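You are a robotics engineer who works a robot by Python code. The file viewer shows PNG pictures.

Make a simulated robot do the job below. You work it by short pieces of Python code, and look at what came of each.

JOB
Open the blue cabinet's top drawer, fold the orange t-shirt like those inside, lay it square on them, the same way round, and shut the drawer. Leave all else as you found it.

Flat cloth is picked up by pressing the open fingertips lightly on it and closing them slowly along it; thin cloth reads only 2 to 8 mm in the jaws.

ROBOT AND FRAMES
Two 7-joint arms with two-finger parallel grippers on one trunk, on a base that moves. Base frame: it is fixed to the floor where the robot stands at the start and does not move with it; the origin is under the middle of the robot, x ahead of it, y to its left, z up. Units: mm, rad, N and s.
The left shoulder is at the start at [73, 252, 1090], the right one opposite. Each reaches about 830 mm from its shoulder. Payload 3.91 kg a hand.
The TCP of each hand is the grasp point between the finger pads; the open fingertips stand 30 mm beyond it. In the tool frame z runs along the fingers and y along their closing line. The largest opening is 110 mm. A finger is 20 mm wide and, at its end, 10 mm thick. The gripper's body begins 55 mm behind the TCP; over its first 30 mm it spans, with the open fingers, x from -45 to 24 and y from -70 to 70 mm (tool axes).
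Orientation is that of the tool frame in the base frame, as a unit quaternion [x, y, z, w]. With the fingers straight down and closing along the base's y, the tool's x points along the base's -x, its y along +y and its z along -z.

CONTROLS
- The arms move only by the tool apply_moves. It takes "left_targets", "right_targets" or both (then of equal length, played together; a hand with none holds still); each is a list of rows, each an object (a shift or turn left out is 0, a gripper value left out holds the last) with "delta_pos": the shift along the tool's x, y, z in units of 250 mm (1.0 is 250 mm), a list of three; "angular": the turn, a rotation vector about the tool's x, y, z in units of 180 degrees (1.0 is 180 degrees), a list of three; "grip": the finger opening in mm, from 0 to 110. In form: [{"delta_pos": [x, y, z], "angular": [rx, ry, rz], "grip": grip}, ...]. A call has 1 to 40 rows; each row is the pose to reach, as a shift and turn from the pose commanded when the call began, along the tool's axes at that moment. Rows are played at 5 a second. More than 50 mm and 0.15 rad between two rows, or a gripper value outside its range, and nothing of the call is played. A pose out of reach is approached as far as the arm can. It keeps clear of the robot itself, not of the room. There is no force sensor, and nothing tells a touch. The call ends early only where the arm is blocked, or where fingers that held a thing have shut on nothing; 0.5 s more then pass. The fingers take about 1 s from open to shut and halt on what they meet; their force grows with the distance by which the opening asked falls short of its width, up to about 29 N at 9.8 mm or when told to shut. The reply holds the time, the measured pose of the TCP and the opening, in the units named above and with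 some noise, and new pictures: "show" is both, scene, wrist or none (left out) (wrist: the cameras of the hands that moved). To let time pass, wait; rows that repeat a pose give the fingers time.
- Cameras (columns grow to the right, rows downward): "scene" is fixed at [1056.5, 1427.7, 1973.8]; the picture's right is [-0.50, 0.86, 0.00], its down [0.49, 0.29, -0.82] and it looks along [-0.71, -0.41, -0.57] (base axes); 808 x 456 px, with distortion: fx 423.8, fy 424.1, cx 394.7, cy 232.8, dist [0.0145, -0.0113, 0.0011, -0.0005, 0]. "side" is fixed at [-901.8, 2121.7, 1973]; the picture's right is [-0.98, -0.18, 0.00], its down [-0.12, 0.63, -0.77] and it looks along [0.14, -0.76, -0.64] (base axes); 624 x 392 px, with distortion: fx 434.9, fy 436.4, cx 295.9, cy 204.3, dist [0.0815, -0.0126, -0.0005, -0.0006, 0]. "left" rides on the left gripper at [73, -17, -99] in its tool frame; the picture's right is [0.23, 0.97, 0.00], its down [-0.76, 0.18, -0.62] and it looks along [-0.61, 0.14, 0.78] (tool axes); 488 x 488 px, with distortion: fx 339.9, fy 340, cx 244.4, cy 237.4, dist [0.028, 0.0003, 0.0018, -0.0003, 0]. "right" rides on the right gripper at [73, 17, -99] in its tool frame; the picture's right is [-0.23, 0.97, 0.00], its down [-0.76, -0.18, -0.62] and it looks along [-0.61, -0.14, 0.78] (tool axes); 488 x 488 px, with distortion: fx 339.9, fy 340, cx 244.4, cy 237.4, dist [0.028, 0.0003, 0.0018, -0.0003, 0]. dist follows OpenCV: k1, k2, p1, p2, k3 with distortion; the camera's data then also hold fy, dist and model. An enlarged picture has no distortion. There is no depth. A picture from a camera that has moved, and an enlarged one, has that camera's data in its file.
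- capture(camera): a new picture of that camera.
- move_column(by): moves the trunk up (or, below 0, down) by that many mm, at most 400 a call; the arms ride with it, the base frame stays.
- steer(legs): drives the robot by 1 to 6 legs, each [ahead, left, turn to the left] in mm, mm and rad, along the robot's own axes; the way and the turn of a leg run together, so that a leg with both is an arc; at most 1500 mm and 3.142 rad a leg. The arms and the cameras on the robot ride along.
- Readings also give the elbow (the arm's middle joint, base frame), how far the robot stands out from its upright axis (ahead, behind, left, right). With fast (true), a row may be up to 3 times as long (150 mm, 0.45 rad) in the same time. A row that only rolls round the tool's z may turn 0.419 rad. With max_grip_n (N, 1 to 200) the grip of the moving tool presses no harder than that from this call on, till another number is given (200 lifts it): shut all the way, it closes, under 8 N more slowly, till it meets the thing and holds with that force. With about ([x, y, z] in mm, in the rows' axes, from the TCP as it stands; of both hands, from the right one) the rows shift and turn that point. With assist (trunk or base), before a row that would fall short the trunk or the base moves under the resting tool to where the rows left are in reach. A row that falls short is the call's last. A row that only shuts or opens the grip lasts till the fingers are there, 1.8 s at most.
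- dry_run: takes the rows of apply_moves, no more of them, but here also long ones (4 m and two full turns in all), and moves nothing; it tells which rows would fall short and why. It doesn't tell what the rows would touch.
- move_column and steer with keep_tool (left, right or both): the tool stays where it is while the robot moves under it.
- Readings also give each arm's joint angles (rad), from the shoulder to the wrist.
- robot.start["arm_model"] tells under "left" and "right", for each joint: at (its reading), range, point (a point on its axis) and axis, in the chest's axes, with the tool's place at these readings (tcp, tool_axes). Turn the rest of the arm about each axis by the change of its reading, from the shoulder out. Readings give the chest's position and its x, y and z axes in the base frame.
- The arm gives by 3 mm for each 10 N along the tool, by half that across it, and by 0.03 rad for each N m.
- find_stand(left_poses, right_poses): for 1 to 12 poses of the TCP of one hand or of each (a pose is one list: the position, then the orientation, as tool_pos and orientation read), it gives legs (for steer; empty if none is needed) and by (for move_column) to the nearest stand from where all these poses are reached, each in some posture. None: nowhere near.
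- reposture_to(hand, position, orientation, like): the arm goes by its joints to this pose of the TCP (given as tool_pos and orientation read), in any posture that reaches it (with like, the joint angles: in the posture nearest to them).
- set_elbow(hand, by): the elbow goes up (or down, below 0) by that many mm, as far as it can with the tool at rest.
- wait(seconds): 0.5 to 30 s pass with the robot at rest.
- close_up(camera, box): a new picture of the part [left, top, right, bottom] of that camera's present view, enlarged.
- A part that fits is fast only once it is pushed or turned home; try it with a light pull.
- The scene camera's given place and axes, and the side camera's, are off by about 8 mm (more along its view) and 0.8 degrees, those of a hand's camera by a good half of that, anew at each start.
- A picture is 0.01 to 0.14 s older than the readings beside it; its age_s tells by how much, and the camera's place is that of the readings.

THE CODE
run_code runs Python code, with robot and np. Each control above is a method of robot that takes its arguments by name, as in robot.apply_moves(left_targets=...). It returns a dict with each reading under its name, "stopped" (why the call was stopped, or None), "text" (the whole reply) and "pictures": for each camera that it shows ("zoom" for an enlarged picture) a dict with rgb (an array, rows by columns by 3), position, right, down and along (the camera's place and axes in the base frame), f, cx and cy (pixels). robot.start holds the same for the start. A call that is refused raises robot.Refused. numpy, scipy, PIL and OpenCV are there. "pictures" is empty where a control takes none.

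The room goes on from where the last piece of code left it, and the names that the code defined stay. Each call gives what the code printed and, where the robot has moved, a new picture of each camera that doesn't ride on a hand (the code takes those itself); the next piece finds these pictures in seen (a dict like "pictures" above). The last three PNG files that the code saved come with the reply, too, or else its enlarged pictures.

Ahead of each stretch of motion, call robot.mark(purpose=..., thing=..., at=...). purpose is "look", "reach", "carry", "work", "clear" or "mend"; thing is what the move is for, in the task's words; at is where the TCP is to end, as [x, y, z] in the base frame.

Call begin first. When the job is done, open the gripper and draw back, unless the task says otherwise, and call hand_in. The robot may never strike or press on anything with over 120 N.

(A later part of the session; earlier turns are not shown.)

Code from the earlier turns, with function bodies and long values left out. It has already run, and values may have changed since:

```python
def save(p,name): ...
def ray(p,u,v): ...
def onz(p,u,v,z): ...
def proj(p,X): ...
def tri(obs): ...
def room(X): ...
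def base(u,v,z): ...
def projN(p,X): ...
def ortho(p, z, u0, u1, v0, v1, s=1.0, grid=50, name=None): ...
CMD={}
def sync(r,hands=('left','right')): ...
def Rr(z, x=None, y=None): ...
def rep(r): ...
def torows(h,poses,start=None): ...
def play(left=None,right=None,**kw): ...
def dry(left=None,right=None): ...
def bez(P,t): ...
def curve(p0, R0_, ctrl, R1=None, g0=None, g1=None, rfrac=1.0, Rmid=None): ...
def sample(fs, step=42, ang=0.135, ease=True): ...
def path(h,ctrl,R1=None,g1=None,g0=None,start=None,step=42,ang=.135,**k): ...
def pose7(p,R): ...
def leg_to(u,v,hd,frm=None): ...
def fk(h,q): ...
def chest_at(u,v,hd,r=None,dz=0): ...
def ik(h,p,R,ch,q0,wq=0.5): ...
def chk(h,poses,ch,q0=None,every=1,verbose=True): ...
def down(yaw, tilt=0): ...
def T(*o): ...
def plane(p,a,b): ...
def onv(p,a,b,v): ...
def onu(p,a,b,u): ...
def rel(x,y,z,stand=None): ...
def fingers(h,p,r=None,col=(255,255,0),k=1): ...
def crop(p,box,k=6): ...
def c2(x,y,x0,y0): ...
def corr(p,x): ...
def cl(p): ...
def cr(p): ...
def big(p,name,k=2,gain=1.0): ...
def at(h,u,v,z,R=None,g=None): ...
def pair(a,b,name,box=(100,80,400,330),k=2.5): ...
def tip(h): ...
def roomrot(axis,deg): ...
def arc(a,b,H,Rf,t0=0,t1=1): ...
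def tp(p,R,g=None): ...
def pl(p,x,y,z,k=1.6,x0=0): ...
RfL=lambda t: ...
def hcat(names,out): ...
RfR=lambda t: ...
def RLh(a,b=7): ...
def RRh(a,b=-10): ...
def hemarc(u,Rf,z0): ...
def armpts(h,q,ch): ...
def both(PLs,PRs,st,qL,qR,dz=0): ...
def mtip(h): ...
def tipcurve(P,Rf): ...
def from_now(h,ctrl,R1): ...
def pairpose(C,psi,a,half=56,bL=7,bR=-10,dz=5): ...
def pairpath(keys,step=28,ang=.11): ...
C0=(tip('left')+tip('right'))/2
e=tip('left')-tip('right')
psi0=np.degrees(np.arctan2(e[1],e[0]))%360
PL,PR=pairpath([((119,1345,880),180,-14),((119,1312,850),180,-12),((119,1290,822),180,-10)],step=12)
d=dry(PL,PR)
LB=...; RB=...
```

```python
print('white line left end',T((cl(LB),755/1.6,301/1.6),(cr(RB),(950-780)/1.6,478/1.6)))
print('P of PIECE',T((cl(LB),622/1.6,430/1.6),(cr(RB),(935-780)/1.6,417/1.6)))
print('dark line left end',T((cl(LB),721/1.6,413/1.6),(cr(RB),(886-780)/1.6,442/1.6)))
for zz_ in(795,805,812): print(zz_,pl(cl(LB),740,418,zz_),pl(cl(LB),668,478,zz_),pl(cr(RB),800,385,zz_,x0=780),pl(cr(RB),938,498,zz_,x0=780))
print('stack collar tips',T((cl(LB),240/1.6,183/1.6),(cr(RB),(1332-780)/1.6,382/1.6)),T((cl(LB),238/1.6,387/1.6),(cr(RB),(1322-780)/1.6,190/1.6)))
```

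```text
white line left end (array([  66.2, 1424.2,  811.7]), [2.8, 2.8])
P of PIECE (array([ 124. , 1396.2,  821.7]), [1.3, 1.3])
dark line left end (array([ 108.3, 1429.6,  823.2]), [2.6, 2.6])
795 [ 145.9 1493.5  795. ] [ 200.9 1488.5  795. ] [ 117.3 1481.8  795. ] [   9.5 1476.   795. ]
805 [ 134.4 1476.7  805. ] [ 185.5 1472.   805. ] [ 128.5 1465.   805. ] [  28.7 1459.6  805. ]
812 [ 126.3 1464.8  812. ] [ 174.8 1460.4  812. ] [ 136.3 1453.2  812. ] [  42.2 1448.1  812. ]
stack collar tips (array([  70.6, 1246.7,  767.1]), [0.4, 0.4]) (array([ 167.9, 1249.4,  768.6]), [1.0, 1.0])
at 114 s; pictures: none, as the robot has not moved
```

```python
def prs(lst):
    PL=[];PR=[]
    for C,a,g in lst:
        l,r_=pairpose(C,180,a);PL.append((l[0],l[1],g));PR.append((r_[0],r_[1],g))
    return PL,PR
PL,PR=prs([((119,1286,813),-10,None),((119,1284,807),-10,None)])
r=play(PL,PR,show='none')
robot.mark(purpose='clear',thing="folded orange t-shirt on the stack",at=base(119,1290,960).tolist())
PL,PR=prs([((119,1277,807),-10,17),((119,1269,809),-9,28),((119,1262,814),-8,36),((119,1257,826),-7,40),((119,1258,850),-6,46),((119,1272,885),-6,56),((119,1295,915),-6,66),((119,1310,930),-6,70)])
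d=dry(PL,PR)
if 'every row' in d['text']:
    r=play(PL,PR,show='none')
    LC=robot.capture(camera='left')['pictures']['left'];RC=robot.capture(camera='right')['pictures']['right'];pair(LC,RC,'a.png',box=(0,0,488,340),k=1.6)
    z=robot.close_up(camera='side',box=[0,215,70,295])['pictures']['zoom'];save(z,'b.png')
    a=ortho(cl(LC),805,0,260,1210,1540,s=2,grid=25,name='t1.png');b=ortho(cr(RC),800,0,260,1210,1540,s=2,grid=25,name='t2.png');hcat(['t1.png','t2.png'],'c.png')
```

```text
t=114.6 stopped=None robot(room)=[120.5 864.7] hd=89.9 chest=[ 122.6  921.4 1102.5] travel=[-355.0, 159.0]
 left [  59.4 1278.8  839.2] w=4.6 z=[0.12, 0.17, -0.98] x=[-0.99, 0.02, -0.12] elbow=[-260.9 1246.6 1109.1] q=[2.18, 0.49, -1.88, 2.16, 1.28, -1.2, 0.15]
 right [ 179.9 1278.6  833.7] w=5.0 z=[-0.18, 0.17, -0.97] x=[0.98, 0.03, -0.17] elbow=[ 521.6 1231.7 1028.1] q=[1.89, 0.54, -1.6, 2.16, 1.16, -1.39, 0.04]
DRY: every row is in reach
t=116.8 stopped=None robot(room)=[120.5 864.7] hd=89.9 chest=[ 122.7  921.6 1101.4] travel=[-355.0, 159.0]
 left [  59.2 1306.7  962.7] w=70.1 z=[0.12, 0.1, -0.99] x=[-0.99, 0.02, -0.12] elbow=[-266.7 1233.7 1170.9] q=[2.38, 0.52, -1.69, 2.03, 1.7, -1.36, -0.07]
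 right [ 179.8 1306.8  957.3] w=69.6 z=[-0.17, 0.11, -0.98] x=[0.98, 0.02, -0.17] elbow=[ 515.  1241.2 1096.1] q=[2.1, 0.52, -1.4, 2.04, 1.55, -1.54, -0.07]
at 117 s; pictures: scene, side, a.png, b.png, c.png
```

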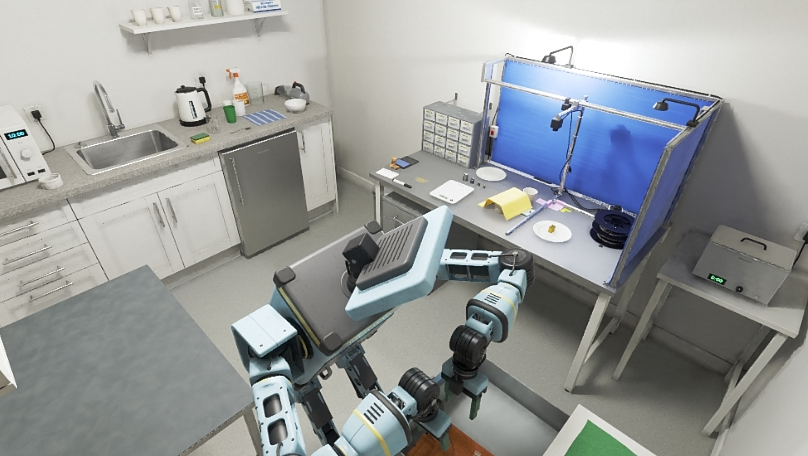

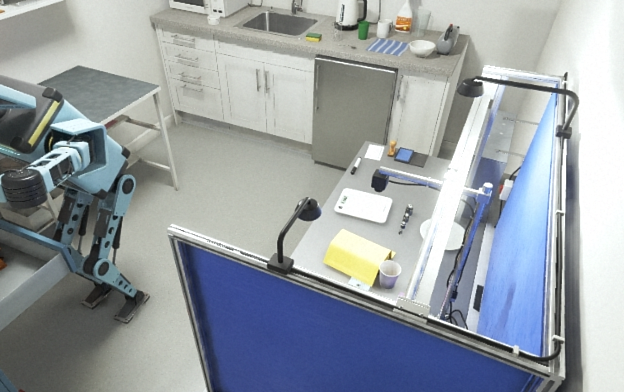

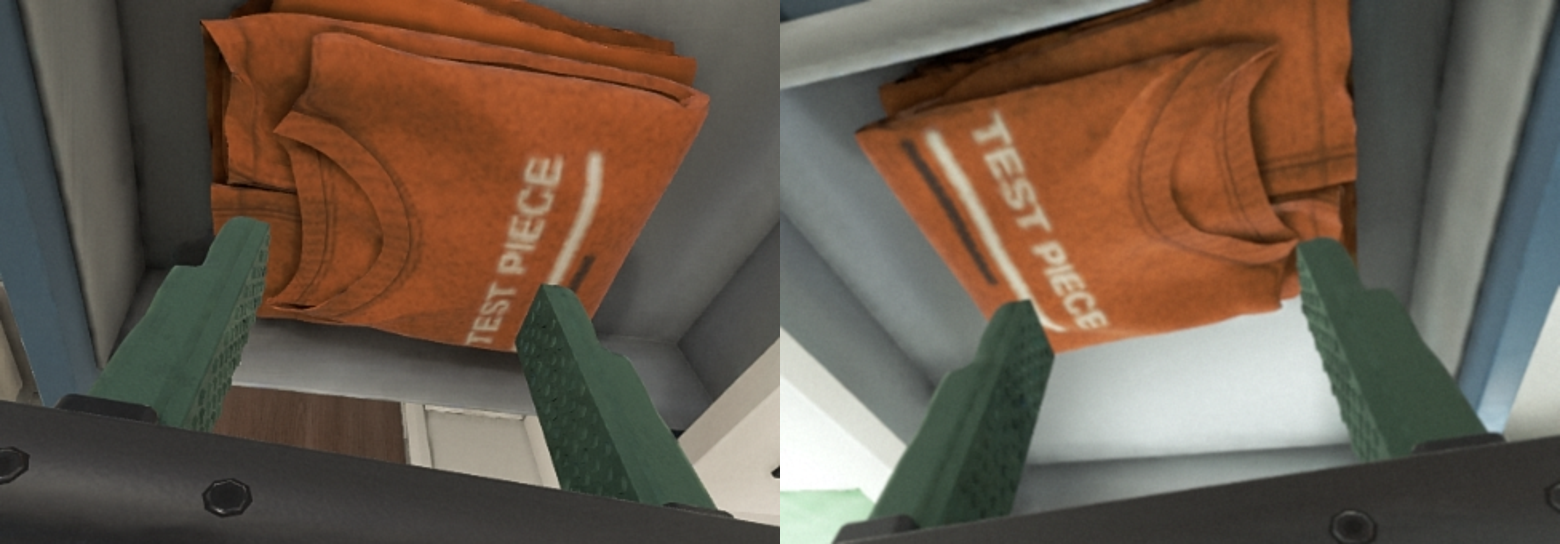

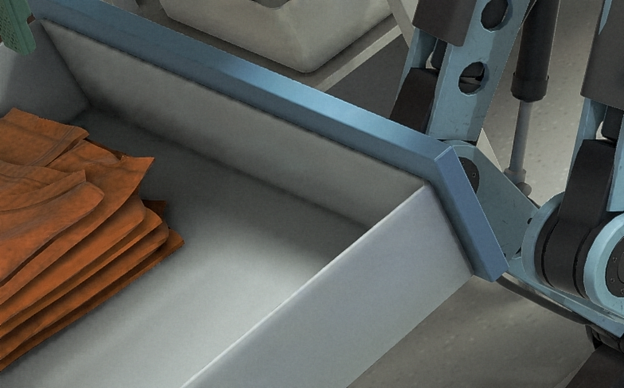

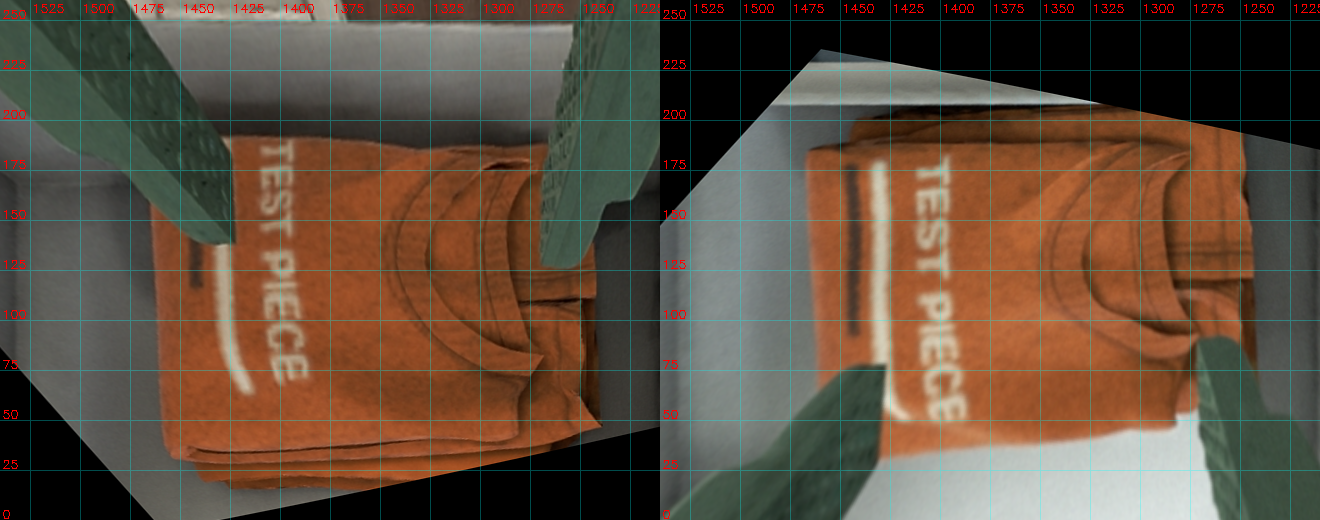

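```python
def sh(p,d):
    q=dict(p);q['position']=p['position']+base(*d);return q
D=(5,-2,-5)
zl2=robot.close_up(camera='left',box=[100,0,330,230])['pictures']['zoom'];zr2=robot.close_up(camera='right',box=[170,0,400,230])['pictures']['zoom']
big(zl2,'a.png');big(zr2,'b.png')
print('stack tips',T((sh(cl(LB),D),240/1.6,183/1.6),(cr(RB),(1332-780)/1.6,382/1.6)),T((sh(cl(LB),D),238/1.6,387/1.6),(cr(RB),(1322-780)/1.6,190/1.6)))
for n,a,b in [('collar tip R',(272,303),(1275,48)),('shoulder L',(318,33),(1280,308)),('fold L',(709,97),(1056,352)),('dark end',(592,258),(993,282)),('neck low',(384,232),(1172,180))]:
    print(n,T((sh(cl(LC),D),a[0]/1.6,a[1]/1.6),(cr(RC),(b[0]-780)/1.6,b[1]/1.6)))
```

```text
stack tips (array([  72.2, 1245.8,  768.4]), [1.3, 1.3]) (array([ 167.7, 1248.4,  768.2]), [2.0, 2.0])
collar tip R (array([ 183. , 1274.2,  799.2]), [1.6, 1.6])
shoulder L (array([  46.8, 1281.9,  799.8]), [1.0, 1.0])
fold L (array([  34.3, 1434.4,  808.8]), [9.3, 9.3])
dark end (array([ 110.1, 1427.1,  822.7]), [0.6, 0.6])
neck low (array([ 132.2, 1327.8,  791.5]), [1.2, 1.2])
at 117 s; pictures: a.png, b.png
```

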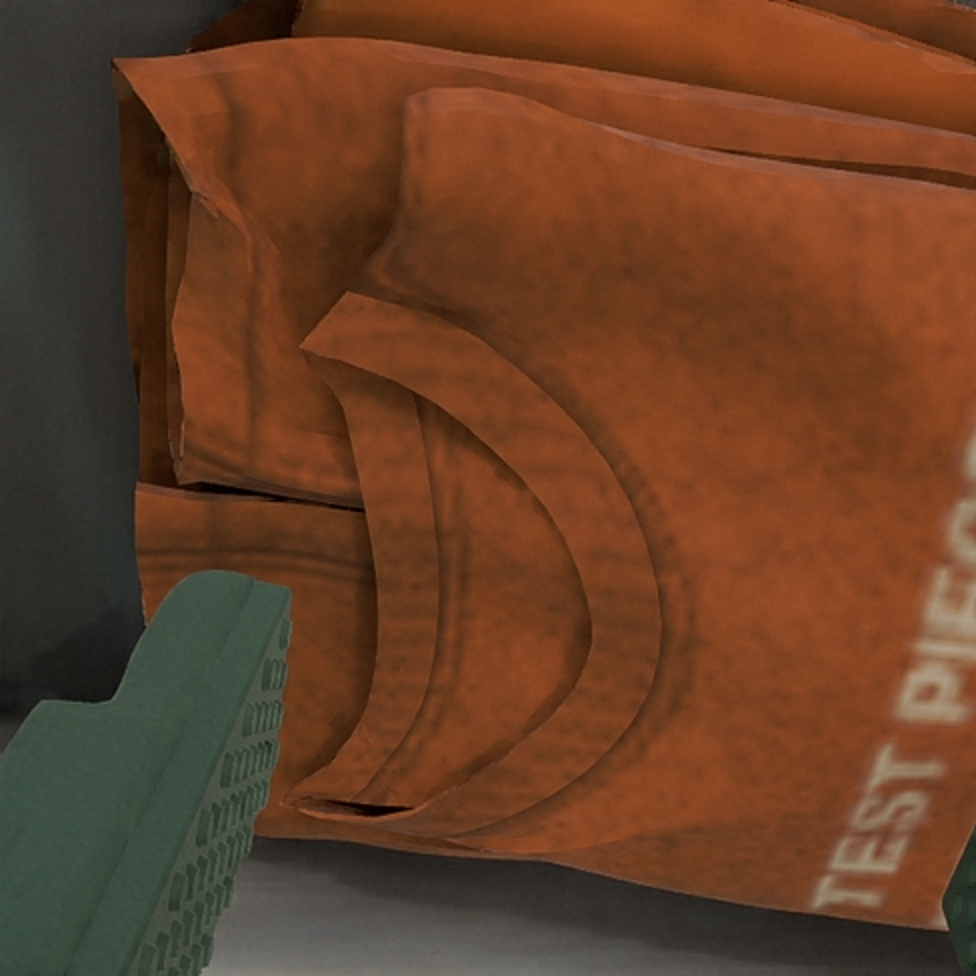

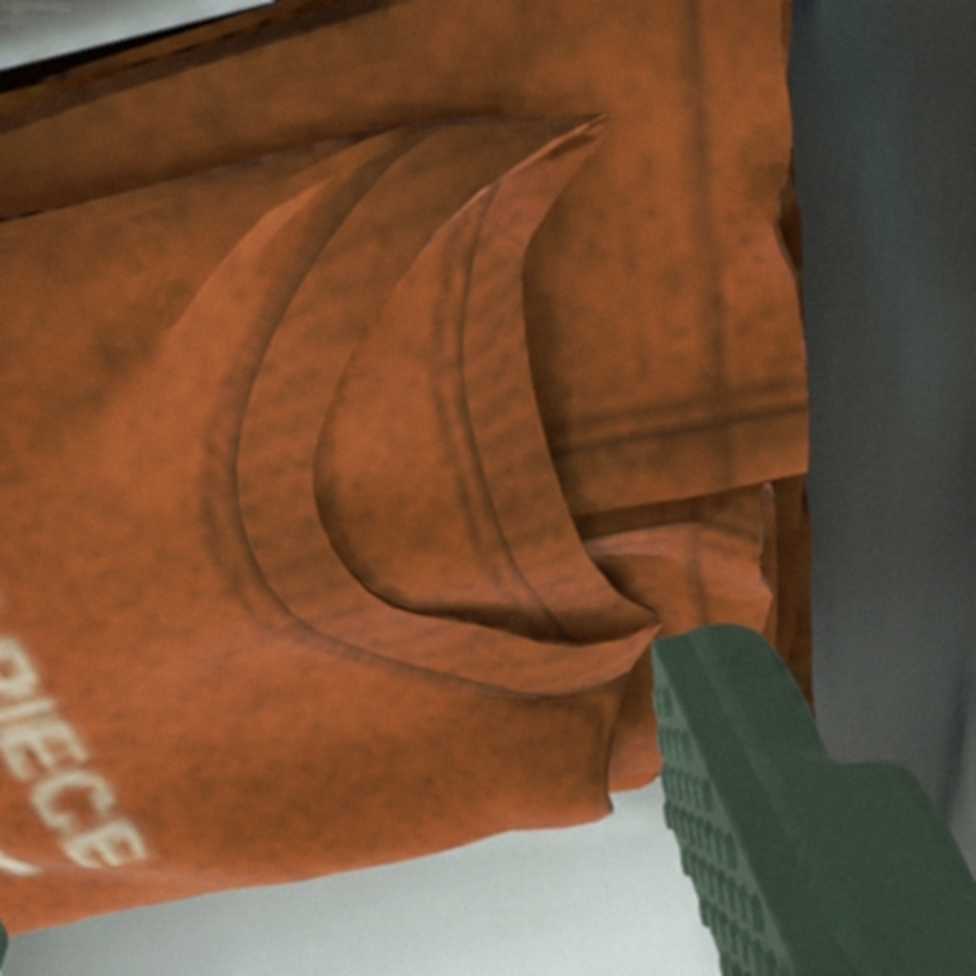

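```python
for n,a,b in [('flap corner',(135,483),(807,470)),('flap2 corner',(180,478),(768,486)),('collar tip L',(300,347),(655,628)),('collar tip R',(281,804),(606,116)),('shoulder L',(410,97),(610,812)),('flap meets collar',(365,509),(573,516)),('collar inner L',(413,394),(560,635))]:
    print(n,T((sh(cl(zl2),D),a[0]/2,a[1]/2),(cr(zr2),b[0]/2,b[1]/2)))
print('fold R corner',[pl(cr(RC),857,132,z_,x0=780) for z_ in (785,800)],'stack R corner',[pl(cr(RC),880,88,z_,x0=780) for z_ in (770,780)])
print('fold L corner',[pl(sh(cl(LC),D),709,97,z_) for z_ in (785,800)],'stack L corner',[pl(sh(cl(LC),D),696,60,z_) for z_ in (770,780)])
```

```text
flap corner (array([ 118.9, 1241.2,  795.7]), [1.4, 1.4])
flap2 corner (array([ 116.8, 1248.3,  795.2]), [0.9, 0.9])
collar tip L (array([  89.7, 1268.4,  795.1]), [1.9, 1.9])
collar tip R (array([ 184.3, 1271.6,  799.6]), [1.9, 1.9])
shoulder L (array([  47.9, 1280.9,  800.8]), [1.2, 1.2])
flap meets collar (array([ 117. , 1282. ,  794.9]), [1.9, 1.9])
collar inner L (array([  93.1, 1287.3,  797.4]), [1.3, 1.3])
fold R corner [array([ 180.1, 1475.5,  785. ]), array([ 185.2, 1464.1,  800. ])] stack R corner [array([ 191.8, 1461.3,  770. ]), array([ 194.6, 1454.7,  780. ])]
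fold L corner [array([  39.8, 1462.8,  785. ]), array([  36.6, 1452.1,  800. ])] stack L corner [array([  29.9, 1456.5,  770. ]), array([  28.2, 1449.9,  780. ])]
at 117 s; pictures: none, as the robot has not moved
```

```python
robot.mark(purpose='mend',thing="orange t-shirt, draw shoulders flush with the hem",at=base(119,1288,818).tolist())
Z180=roomrot([0,0,1],180)
def RL2(a): return Z180*RLh(a)
def RR2(a): return Z180*RRh(a)
fl=from_now('left',[(63,1290,870),(63,1290,793)],RL2(10));fr=from_now('right',[(176,1286,865),(176,1286,788)],RR2(10))
PL,PR=sample([fl,fr],step=24)
n=len(PL);PL=[(p,R,max(32,70-14*(i+1))) for i,(p,R,g) in enumerate(PL)];PR=[(p,R,max(34,70-14*(i+1))) for i,(p,R,g) in enumerate(PR)]
d=dry(PL,PR)
if 'every row' in d['text']:
    r=play(PL,PR,show='wrist');LD=r['pictures']['left'];RD=r['pictures']['right'];pair(LD,RD,'a.png');print(mtip('left'),mtip('right'))
    z=robot.close_up(camera='side',box=[0,235,45,280])['pictures']['zoom'];save(z,'b.png')
```

```text
DRY: every row is in reach
t=118.6 stopped=None robot(room)=[120.5 864.7] hd=89.9 chest=[ 122.6  921.3 1101.6] travel=[-355.0, 159.0]
 left [  58.9 1295.4  822.9] w=31.7 z=[0.12, -0.17, -0.98] x=[-0.99, -0.02, -0.12] elbow=[-253.5 1249.5 1081. ] q=[2.09, 0.47, -1.81, 1.86, 1.69, -1.25, -0.21]
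 right [ 181.  1291.2  818.4] w=33.9 z=[-0.18, -0.17, -0.97] x=[0.98, -0.03, -0.17] elbow=[ 509.6 1233.7 1014.8] q=[1.85, 0.5, -1.54, 1.88, 1.54, -1.41, -0.2]
[  62.5 1290.2  793.6] [ 175.7 1286.1  789.3]
at 119 s; pictures: scene, side, a.png, b.png
```

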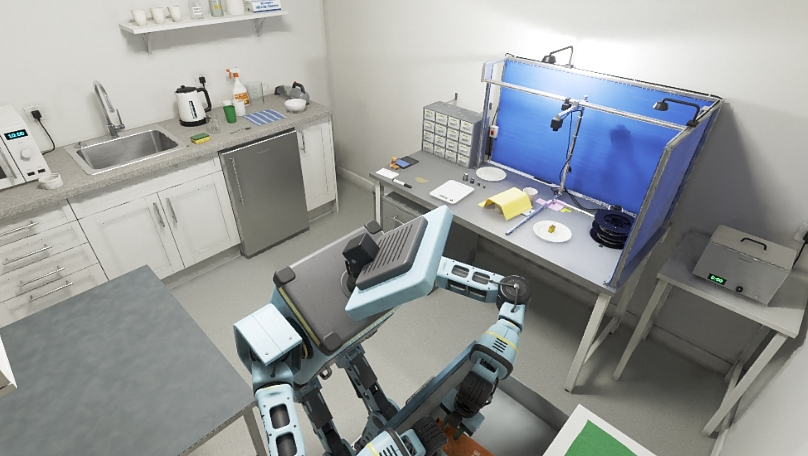

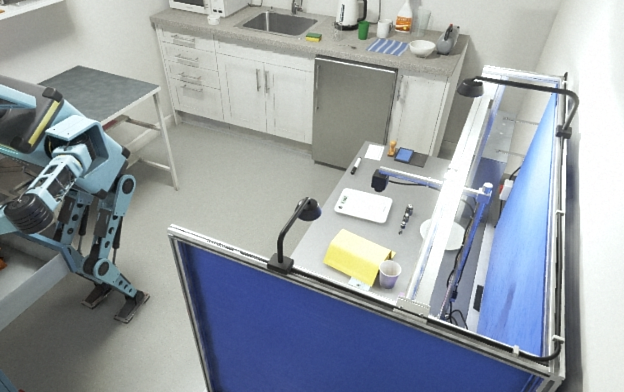

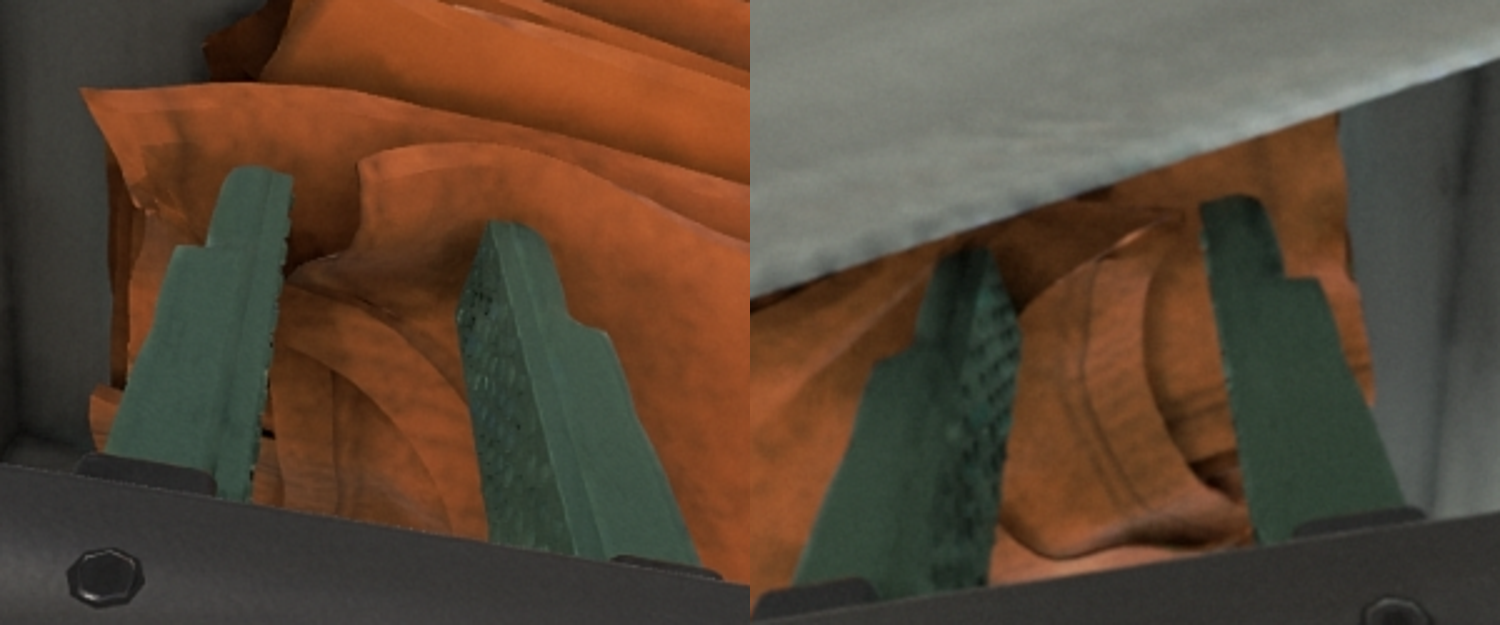

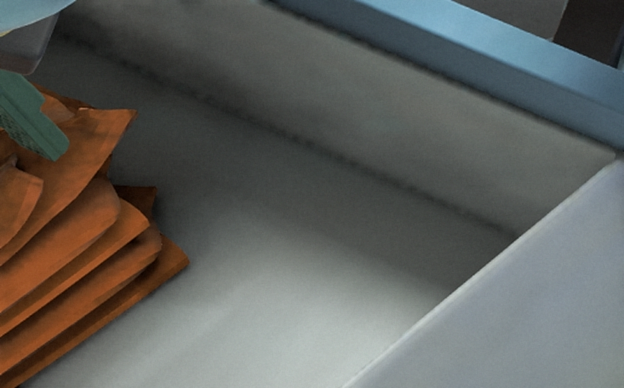

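```python
gs=[None,26,20,14,0,0];fs=[0,.2,.4,.6,1,1]
PL=[tp((63,1290-1*f,790.5),RL2(10),g) for g,f in zip(gs,fs)]
PR=[tp((176,1286-1*f,787.5),RR2(10),g) for g,f in zip(gs,fs)]
r=play(PL,PR,show='wrist');LE=r['pictures']['left'];RE=r['pictures']['right'];pair(LE,RE,'a.png');print(mtip('left'),mtip('right'))
if r['left_width']>1 and r['right_width']>1:
    PL=[tp((63,1289-dv,z),RL2(a)) for dv,z,a in((0,798,8),(1,806,5),(3,813,2))]
    PR=[tp((176,1285-dv,z-4),RR2(a)) for dv,z,a in((0,798,8),(1,806,5),(3,813,2))]
    r=play(PL,PR,show='wrist');LF=r['pictures']['left'];RF=r['pictures']['right'];pair(LF,RF,'b.png',box=(60,20,440,330),k=2)
    z=robot.close_up(camera='side',box=[0,235,45,280])['pictures']['zoom'];save(z,'c.png')
```

```text
t=129.9 stopped=None robot(room)=[120.5 864.7] hd=89.9 chest=[ 122.7  921.4 1101.5] travel=[-355.0, 159.0]
 left [  58.8 1294.6  821. ] w=4.6 z=[0.12, -0.17, -0.98] x=[-0.99, -0.02, -0.12] elbow=[-254.3 1249.4 1079.2] q=[2.09, 0.47, -1.81, 1.87, 1.68, -1.25, -0.2]
 right [ 180.4 1290.1  817.5] w=3.8 z=[-0.17, -0.17, -0.97] x=[0.99, -0.03, -0.17] elbow=[ 508.3 1234.5 1015. ] q=[1.84, 0.5, -1.54, 1.88, 1.53, -1.42, -0.2]
[  62.5 1289.4  791.7] [ 175.3 1285.   788.4]
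t=131.0 stopped=None robot(room)=[120.5 864.7] hd=89.9 chest=[ 122.8  921.5 1101.8] travel=[-355.0, 159.0]
 left [  59.6 1286.4  842.8] w=4.2 z=[0.12, -0.03, -0.99] x=[-0.99, -0.01, -0.12] elbow=[-260.8 1246.6 1102.9] q=[2.16, 0.49, -1.83, 2.01, 1.56, -1.22, -0.06]
 right [ 181.5 1282.9  838.6] w=3.4 z=[-0.18, -0.03, -0.98] x=[0.98, -0.01, -0.18] elbow=[ 518.2 1232.9 1028. ] q=[1.89, 0.53, -1.54, 2.02, 1.42, -1.41, -0.09]
at 131 s; pictures: scene, side, a.png, b.png, c.png
```

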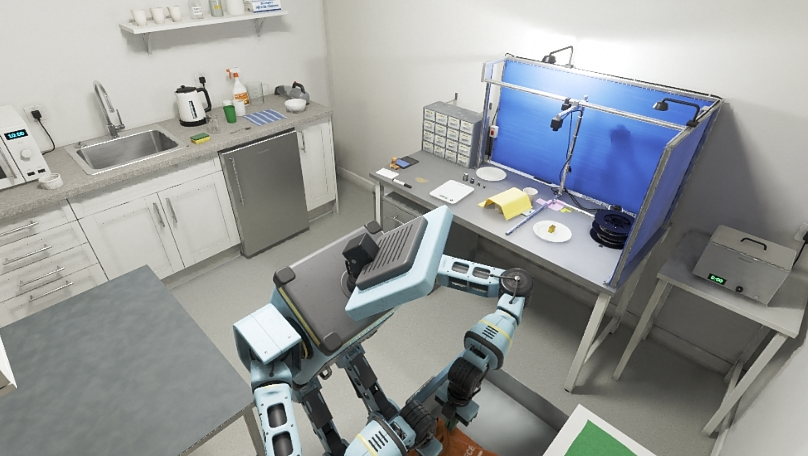

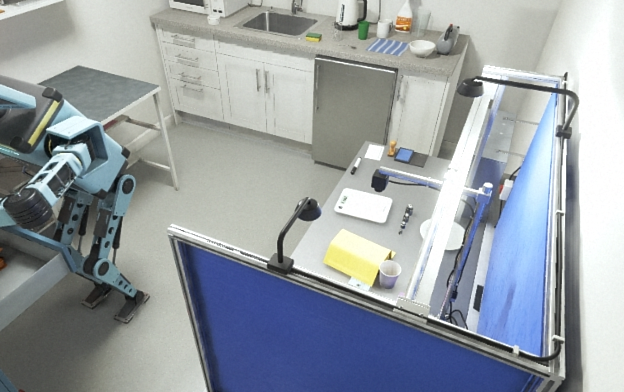

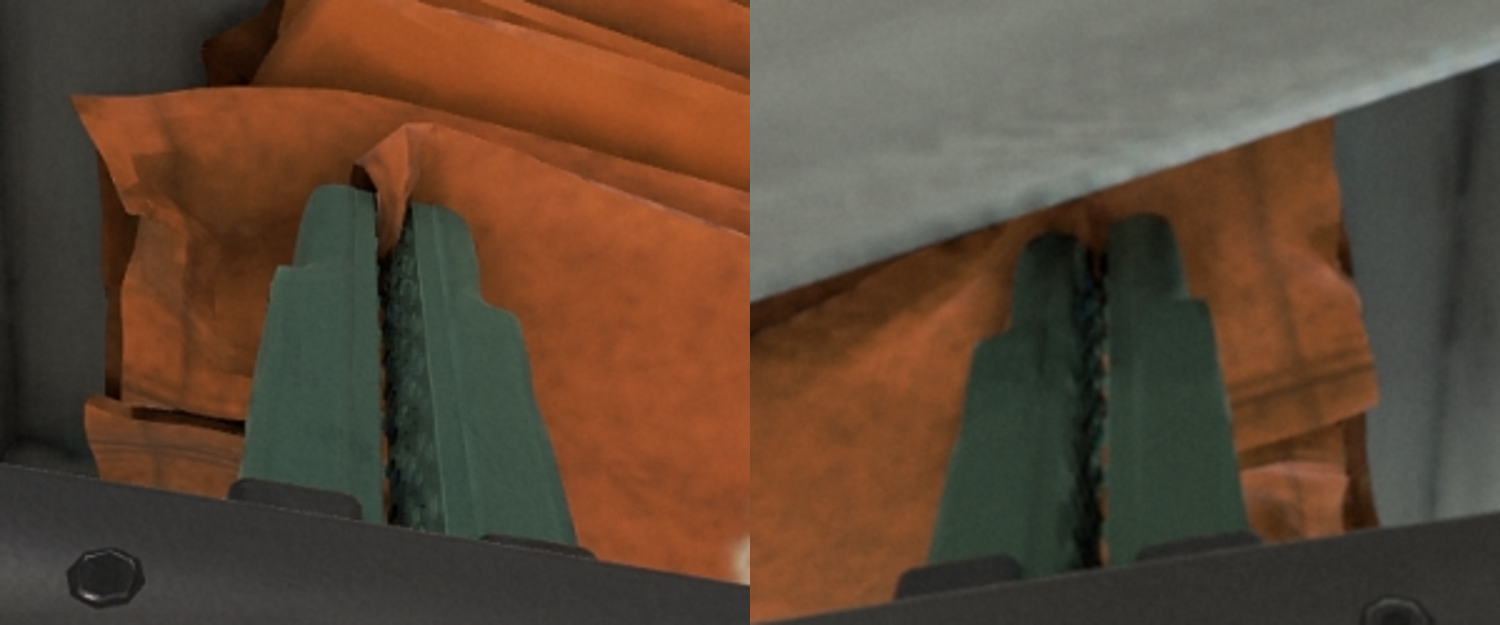

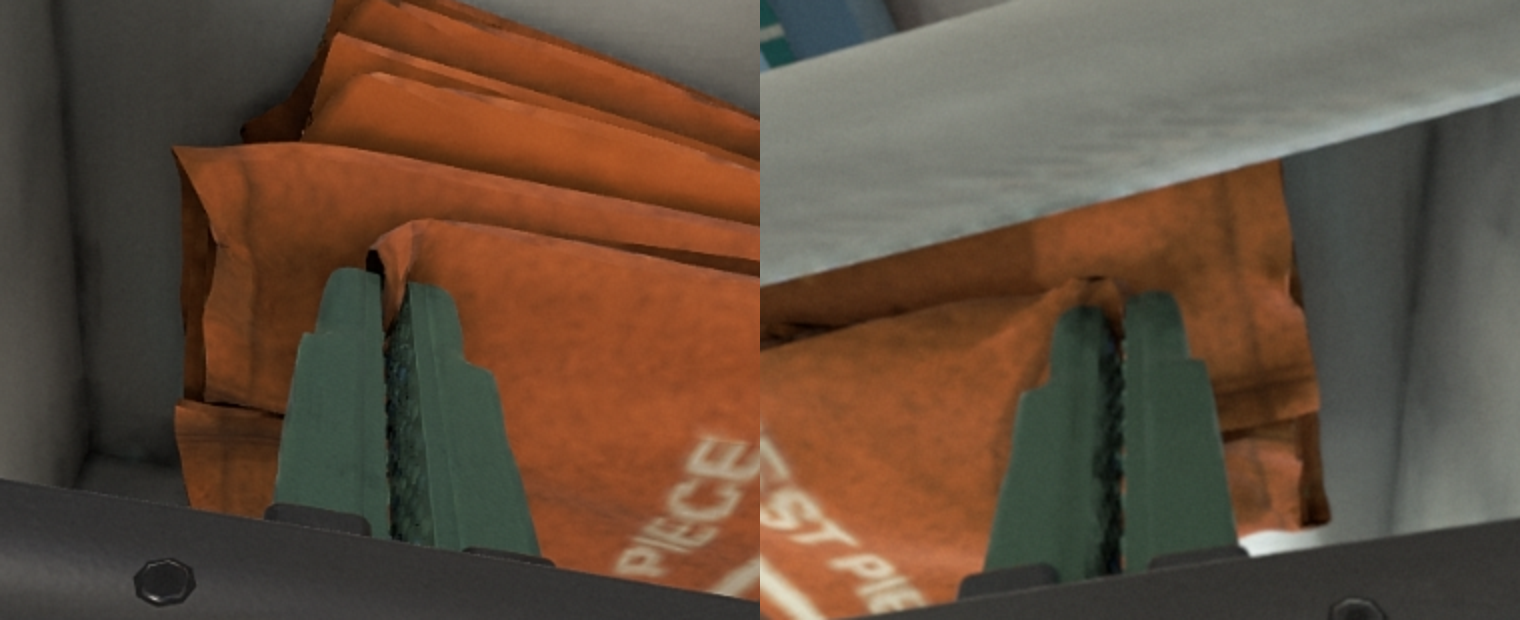

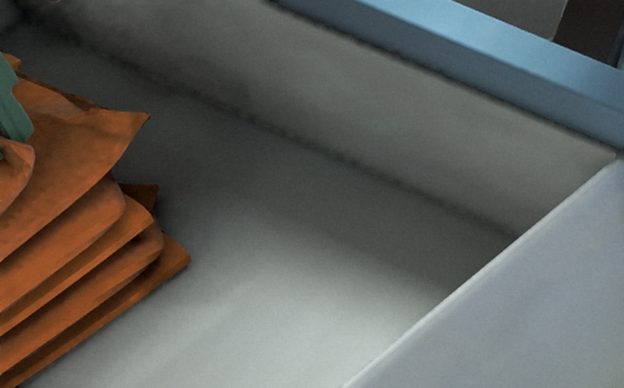

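```python
def pp(x,y,x0=0): return (60+(x-x0)/2,20+y/2)
print('flap corner',T((sh(cl(LF),D),*pp(176,404)),(cr(RF),*pp(1317,411,760))))
print('hem L corner',T((sh(cl(LF),D),*pp(172,147)),(cr(RF),*pp(1331,521,760))))
a=ortho(sh(cl(LF),D),800,0,260,1210,1540,s=2,grid=25,name='t1.png');b=ortho(cr(RF),800,0,260,1210,1540,s=2,grid=25,name='t2.png');hcat(['t1.png','t2.png'],'c.png')
```

```text
flap corner (array([ 120.1, 1239. ,  794.9]), [1.5, 1.5])
hem L corner (array([  52.2, 1234.1,  788.6]), [1.0, 1.0])
at 131 s; pictures: c.png
```

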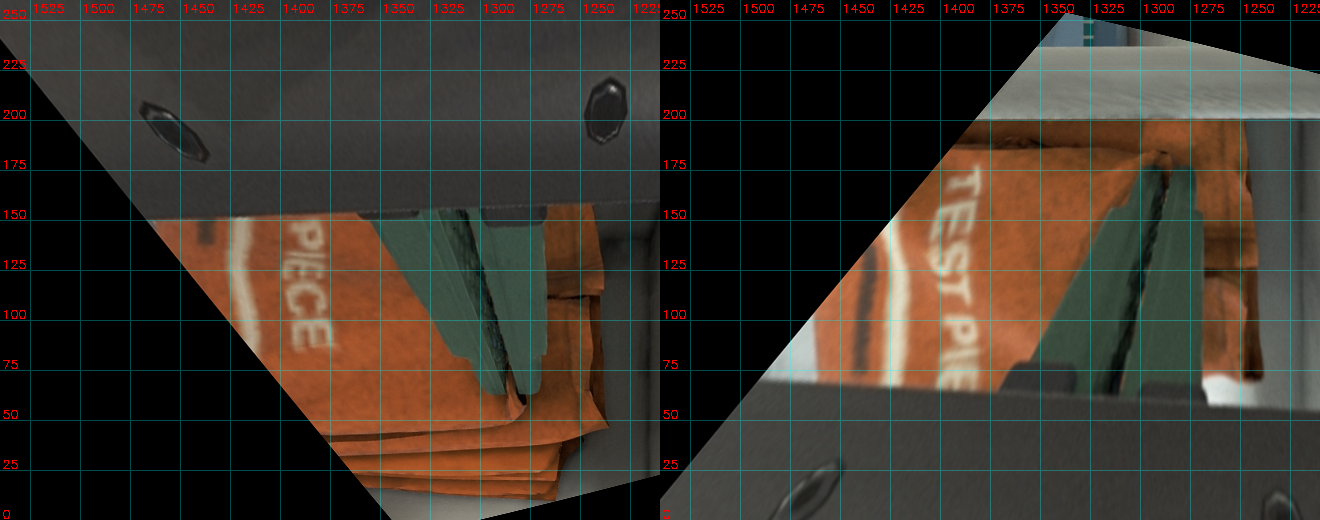

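```python
seq=[(1281,810,-2,None),(1278,805,-6,None),(1272,804,-6,16),(1265,806,-6,28),(1259,812,-6,36),(1256,826,-6,42),(1259,852,-6,50),(1272,888,-6,60),(1292,922,-6,70),(1305,940,-6,76)]
PL=[tp((62,v+1,z),RL2(a),g) for v,z,a,g in seq];PR=[tp((176,v-3,z-4),RR2(a),g) for v,z,a,g in seq]
r=play(PL[:2],PR[:2],show='none')
robot.mark(purpose='clear',thing="folded orange t-shirt on the stack",at=base(119,1302,970).tolist())
r=play(PL[2:],PR[2:],show='wrist');LG=r['pictures']['left'];RG=r['pictures']['right'];pair(LG,RG,'a.png',box=(0,0,488,340),k=1.6)
z=robot.close_up(camera='side',box=[0,235,45,280])['pictures']['zoom'];save(z,'b.png')
a=ortho(sh(cl(LG),D),800,0,260,1210,1540,s=2,grid=25,name='t1.png');b=ortho(cr(RG),800,0,260,1210,1540,s=2,grid=25,name='t2.png');hcat(['t1.png','t2.png'],'c.png')
```

```text
t=132.0 stopped=None robot(room)=[120.5 864.8] hd=89.9 chest=[ 122.7  921.6 1101.9] travel=[-355.0, 159.0]
 left [  58.4 1276.   834.6] w=4.2 z=[0.12, 0.1, -0.99] x=[-0.99, 0.01, -0.12] elbow=[-262.8 1246.1 1104. ] q=[2.17, 0.5, -1.87, 2.13, 1.36, -1.2, 0.1]
 right [ 180.9 1271.7  830.3] w=3.4 z=[-0.18, 0.1, -0.98] x=[0.98, 0.02, -0.18] elbow=[ 523.  1230.  1024.2] q=[1.87, 0.55, -1.58, 2.14, 1.23, -1.39, 0.02]
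t=134.1 stopped=None robot(room)=[120.5 864.7] hd=89.9 chest=[ 122.7  921.6 1101.7] travel=[-355.0, 159.0]
 left [  58.5 1302.4  970.1] w=76.5 z=[0.12, 0.11, -0.99] x=[-0.99, 0.01, -0.12] elbow=[-269.3 1231.1 1176. ] q=[2.39, 0.52, -1.68, 2.05, 1.71, -1.36, -0.06]
 right [ 181.2 1298.5  966. ] w=75.5 z=[-0.18, 0.1, -0.98] x=[0.98, 0.02, -0.18] elbow=[ 516.2 1240.6 1098. ] q=[2.1, 0.52, -1.38, 2.06, 1.57, -1.56, -0.04]
at 134 s; pictures: scene, side, a.png, b.png, c.png
```

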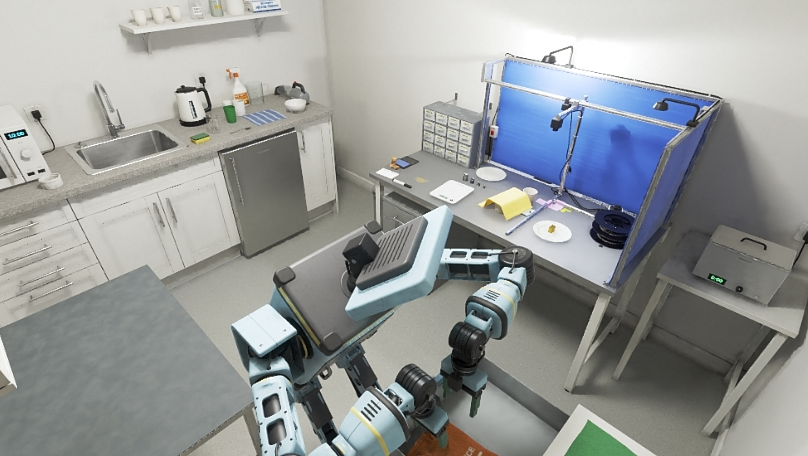

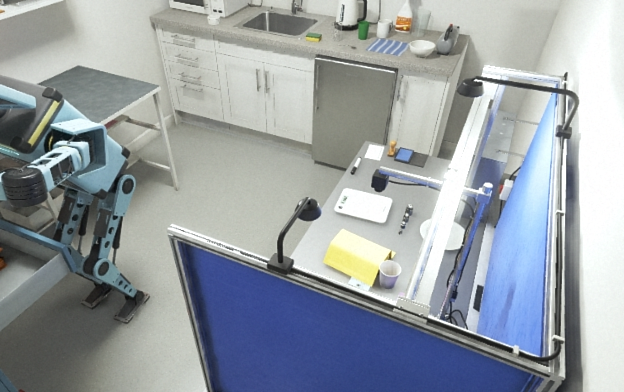

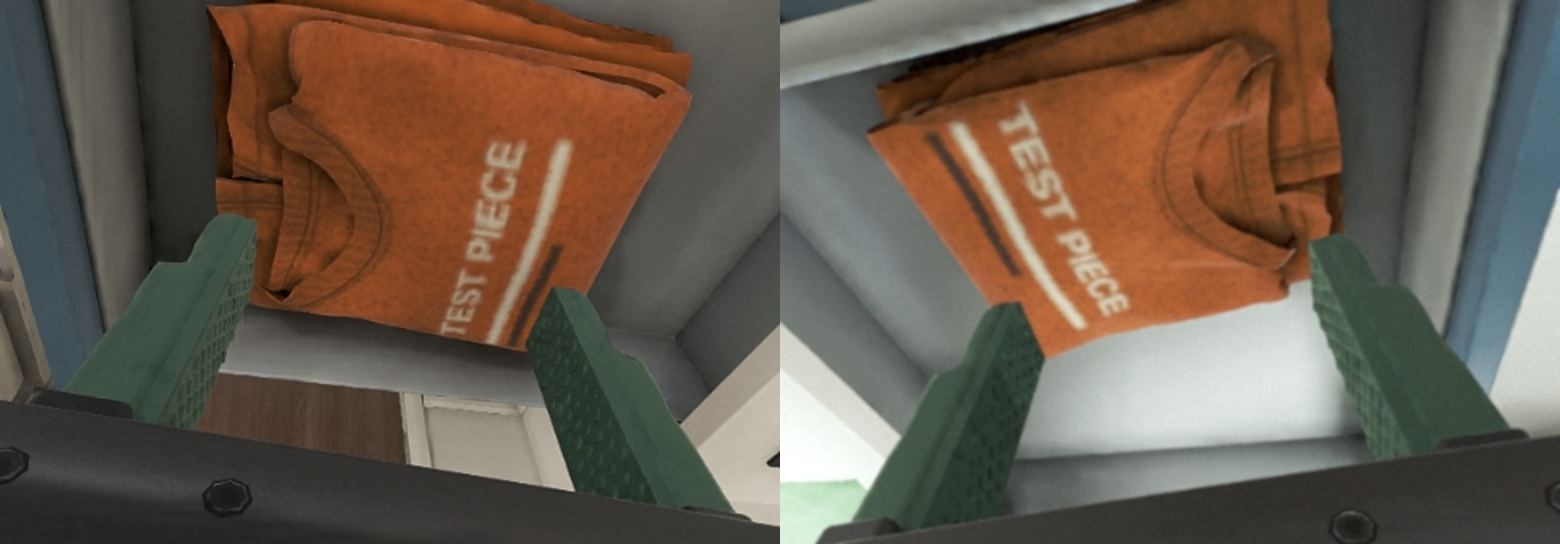

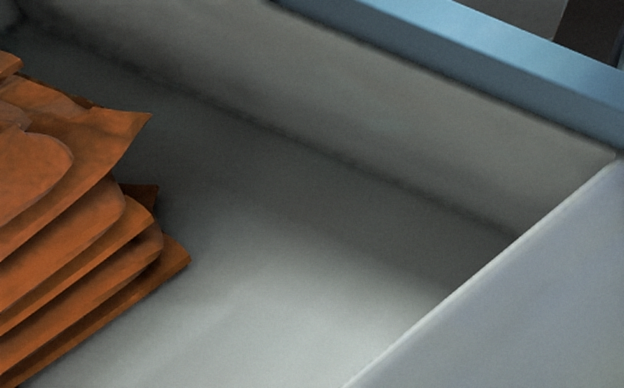

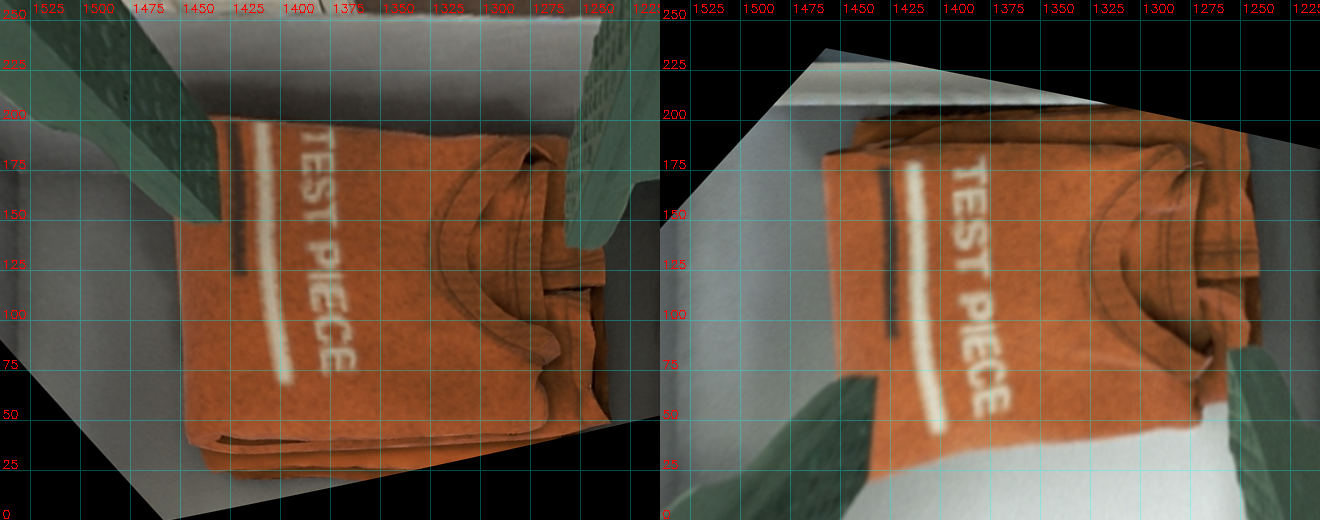

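```python
print('top of shirt',T((sh(cl(LG),D),557/1.6,247/1.6),(cr(RG),(1017-780)/1.6,275/1.6)))
def RP(t): return Rr([0,np.cos(np.radians(t)),-np.sin(np.radians(t))],x=[-1,0,0])
for sv in (745,):
  for t in (40,50):
    print(sv,t)
    st_=(base(*rel(438,62,970,(110,sv,90))),CMD['left'][1])
    P=path('left',[(25,1090,950),tuple(room(tp((15,1150,832),RP(t))[0]))],RP(t),start=st_)
    P+=[tp((15,v,832),RP(t)) for v in (1200,1300,1400,1470,1525)]
    chk('left',P,chest_at(110,sv,90),every=2)
```

```text
top of shirt (array([ 109.9, 1406.9,  825.5]), [1.5, 1.5])
745 40
0 [  43.6 1166.   965.3] err 0.0 [2.41, 0.54, -1.7, 2.15, 1.63, -1.35, 0.04] elb [-283.7 1108.  1179.7]
2 [  30.8 1127.3  938.7] err 0.0 [2.41, 0.51, -1.78, 2.44, 1.27, -1.42, 0.4] elb [-276.7 1111.5 1179.4]
4 [  20.7 1116.7  895.1] err 21.7 [2.94, -0.09, -2.4, 2.48, 0.94, -0.94, 1.15] elb [ -88.5 1056.7 1321.3]
6 [  15.  1127.   851.3] err 10.5 [2.73, -0.3, -2.54, 2.48, 0.71, -1.28, 1.46] elb [ -25.9 1086.3 1257.3]
8 [  15.  1277.   851.3] err 0.0 [2.6, 0.1, -2.54, 2.11, 0.61, -1.06, 0.91] elb [-156.4 1123.2 1229.9]
10 [  15.  1447.   851.3] err 0.0 [2.44, 0.08, -2.54, 1.45, 0.84, -0.66, 0.45] elb [-150.4 1141.8 1179.3]
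11 [  15.  1502.   851.3] err 0.0 [2.34, 0.03, -2.54, 1.14, 1.05, -0.54, 0.18] elb [-132.5 1148.8 1147.7]
745 50
0 [  42.8 1163.   964.3] err 0.0 [2.41, 0.54, -1.7, 2.16, 1.63, -1.35, 0.05] elb [-284.2 1107.8 1179.5]
2 [  27.9 1122.8  929.9] err 0.0 [2.4, 0.51, -1.79, 2.44, 1.27, -1.41, 0.4] elb [-276.6 1112.8 1174.9]
4 [  17.  1124.2  872.2] err 8.9 [2.94, -0.17, -2.5, 2.48, 0.83, -0.87, 1.27] elb [ -65.8 1055.1 1316.7]
6 [  15.  1180.7  855. ] err 0.0 [2.77, -0.02, -2.54, 2.36, 0.75, -0.99, 1.09] elb [-116.  1096.2 1277.4]
8 [  15.  1380.7  855. ] err 0.0 [2.57, 0.11, -2.54, 1.67, 1.05, -0.66, 0.37] elb [-160.  1127.9 1218.6]
10 [  15.  1505.7  855. ] err 0.0 [2.29, 0.06, -2.39, 0.99, 1.5, -0.62, -0.38] elb [-137.6 1150.9 1134.1]
at 134 s; pictures: none, as the robot has not moved
```

```python
for su,sv,t in ((90,700,38),):
    st_=(base(*rel(438,62,970,(su,sv,90))),CMD['left'][1]);print(room(st_[0]))
    P=path('left',[(20,1100,915),tuple(room(tp((15,1150,832),RP(t))[0]))],RP(t),start=st_)
    print([room(p+R.apply([0,0,30])) for p,R,g in P])
    P+=[tp((15,v,832),RP(t)) for v in (1200,1300,1400,1470,1528)]
    chk('left',P,chest_at(su,sv,90),every=1)
```

```text
[  28. 1138.  970.]
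[array([  29.8, 1136.6,  929.8]), array([  26.7, 1131.8,  912.1]), array([  23.8, 1130.3,  894.4]), array([  21.1, 1132. ,  876.7]), array([  18.5, 1136.8,  858.9]), array([  16.1, 1144.8,  841. ]), array([  15., 1150.,  832.])]
0 [  26.5 1131.1  959.1] err 0.0 [2.4, 0.52, -1.71, 2.12, 1.61, -1.34, 0.02] elb [-300.1 1066.  1175.6]
1 [  24.  1122.5  940.5] err 0.0 [2.39, 0.51, -1.76, 2.23, 1.41, -1.34, 0.18] elb [-297.4 1068.2 1172.4]
2 [  21.7 1117.3  921.4] err 0.0 [2.36, 0.49, -1.82, 2.32, 1.2, -1.38, 0.33] elb [-289.1 1073.9 1164.7]
3 [  19.6 1115.6  901.8] err 0.0 [2.33, 0.44, -1.89, 2.38, 0.99, -1.45, 0.46] elb [-276.1 1081.9 1152.1]
4 [  17.6 1117.3  881.6] err 0.0 [2.28, 0.39, -1.98, 2.41, 0.78, -1.55, 0.57] elb [-259.6 1090.4 1135.3]
5 [  15.8 1122.5  861. ] err 0.0 [2.22, 0.33, -2.09, 2.4, 0.58, -1.65, 0.65] elb [-241.3 1097.7 1115.6]
6 [  15.  1126.4  850.5] err 0.0 [2.19, 0.29, -2.14, 2.38, 0.49, -1.7, 0.69] elb [-231.8 1100.6 1105.2]
7 [  15.  1176.4  850.5] err 0.0 [2.23, 0.34, -2.14, 2.25, 0.49, -1.54, 0.59] elb [-246.5 1096.3 1115.8]
8 [  15.  1276.4  850.5] err 0.0 [2.24, 0.35, -2.13, 1.94, 0.54, -1.25, 0.42] elb [-250.5 1094.8 1121.5]
9 [  15.  1376.4  850.5] err 0.0 [2.21, 0.28, -2.11, 1.55, 0.64, -0.99, 0.22] elb [-226.9 1101.2 1112.4]
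10 [  15.  1446.4  850.5] err 0.0 [2.16, 0.18, -2.1, 1.19, 0.77, -0.81, 0.02] elb [-192.6 1107.  1094.7]
11 [  15.  1504.4  850.5] err 0.0 [2.05, 0.03, -2.04, 0.74, 0.98, -0.66, -0.32] elb [-142.8 1106.9 1062.2]
at 134 s; pictures: none, as the robot has not moved
```

```python
robot.mark(purpose='reach',thing="top drawer front",at=base(15,1126,850).tolist())
r=robot.steer(legs=[leg_to(90,700,90)]);sync(r);rep(r)
RHh=robot.capture(camera='right')['pictures']['right'];LHh=robot.capture(camera='left')['pictures']['left'];pair(LHh,RHh,'a.png',box=(0,0,488,340),k=1.6)
P=path('left',[(20,1095,915),tuple(room(tp((15,1145,832),RP(38))[0]))],RP(38),g0=76,g1=0,step=30)
P=[(p,R,g if g>14 else 0) for p,R,g in P]
d=dry(P)
if 'every row' in d['text']:
    r=play(P,show='wrist');LH=r['pictures']['left'];save(LH,'b.png');RHr=robot.capture(camera='right')['pictures']['right'];big(RHr,'c.png');print(mtip('left'))
```

```text
t=136.1 stopped=None robot(room)=[ 95.5 702.1] hd=89.8 chest=[  92.3  758.8 1101.8] travel=[-356.0, 158.0]
 left [  28.3 1139.9  969.8] w=76.5 z=[0.12, 0.11, -0.99] x=[-0.99, 0.01, -0.12] elbow=[-298.9 1068.  1175.1] q=[2.39, 0.52, -1.68, 2.04, 1.71, -1.36, -0.06]
 right [ 150.9 1135.7  965.4] w=75.5 z=[-0.17, 0.1, -0.98] x=[0.98, 0.02, -0.17] elbow=[ 485.5 1077.6 1097.8] q=[2.1, 0.52, -1.38, 2.06, 1.56, -1.56, -0.04]
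DRY: every row is in reach
t=138.0 stopped=None robot(room)=[ 95.4 701.8] hd=89.8 chest=[  92.2  757.7 1102.9] travel=[-356.0, 158.0]
 left [  14.6 1121.1  851. ] w=0.0 z=[0.0, 0.79, -0.62] x=[-1.0, 0.0, 0.0] elbow=[-222.3 1103.6 1115. ] q=[2.22, 0.27, -2.17, 2.4, 0.5, -1.7, 0.74]
 right [ 150.7 1135.   965.7] w=75.5 z=[-0.17, 0.11, -0.98] x=[0.98, 0.02, -0.17] elbow=[ 485.6 1076.5 1098.9] q=[2.1, 0.52, -1.38, 2.06, 1.56, -1.56, -0.04]
[  14.6 1144.7  832.5]
at 138 s; pictures: scene, side, a.png, b.png, c.png
```

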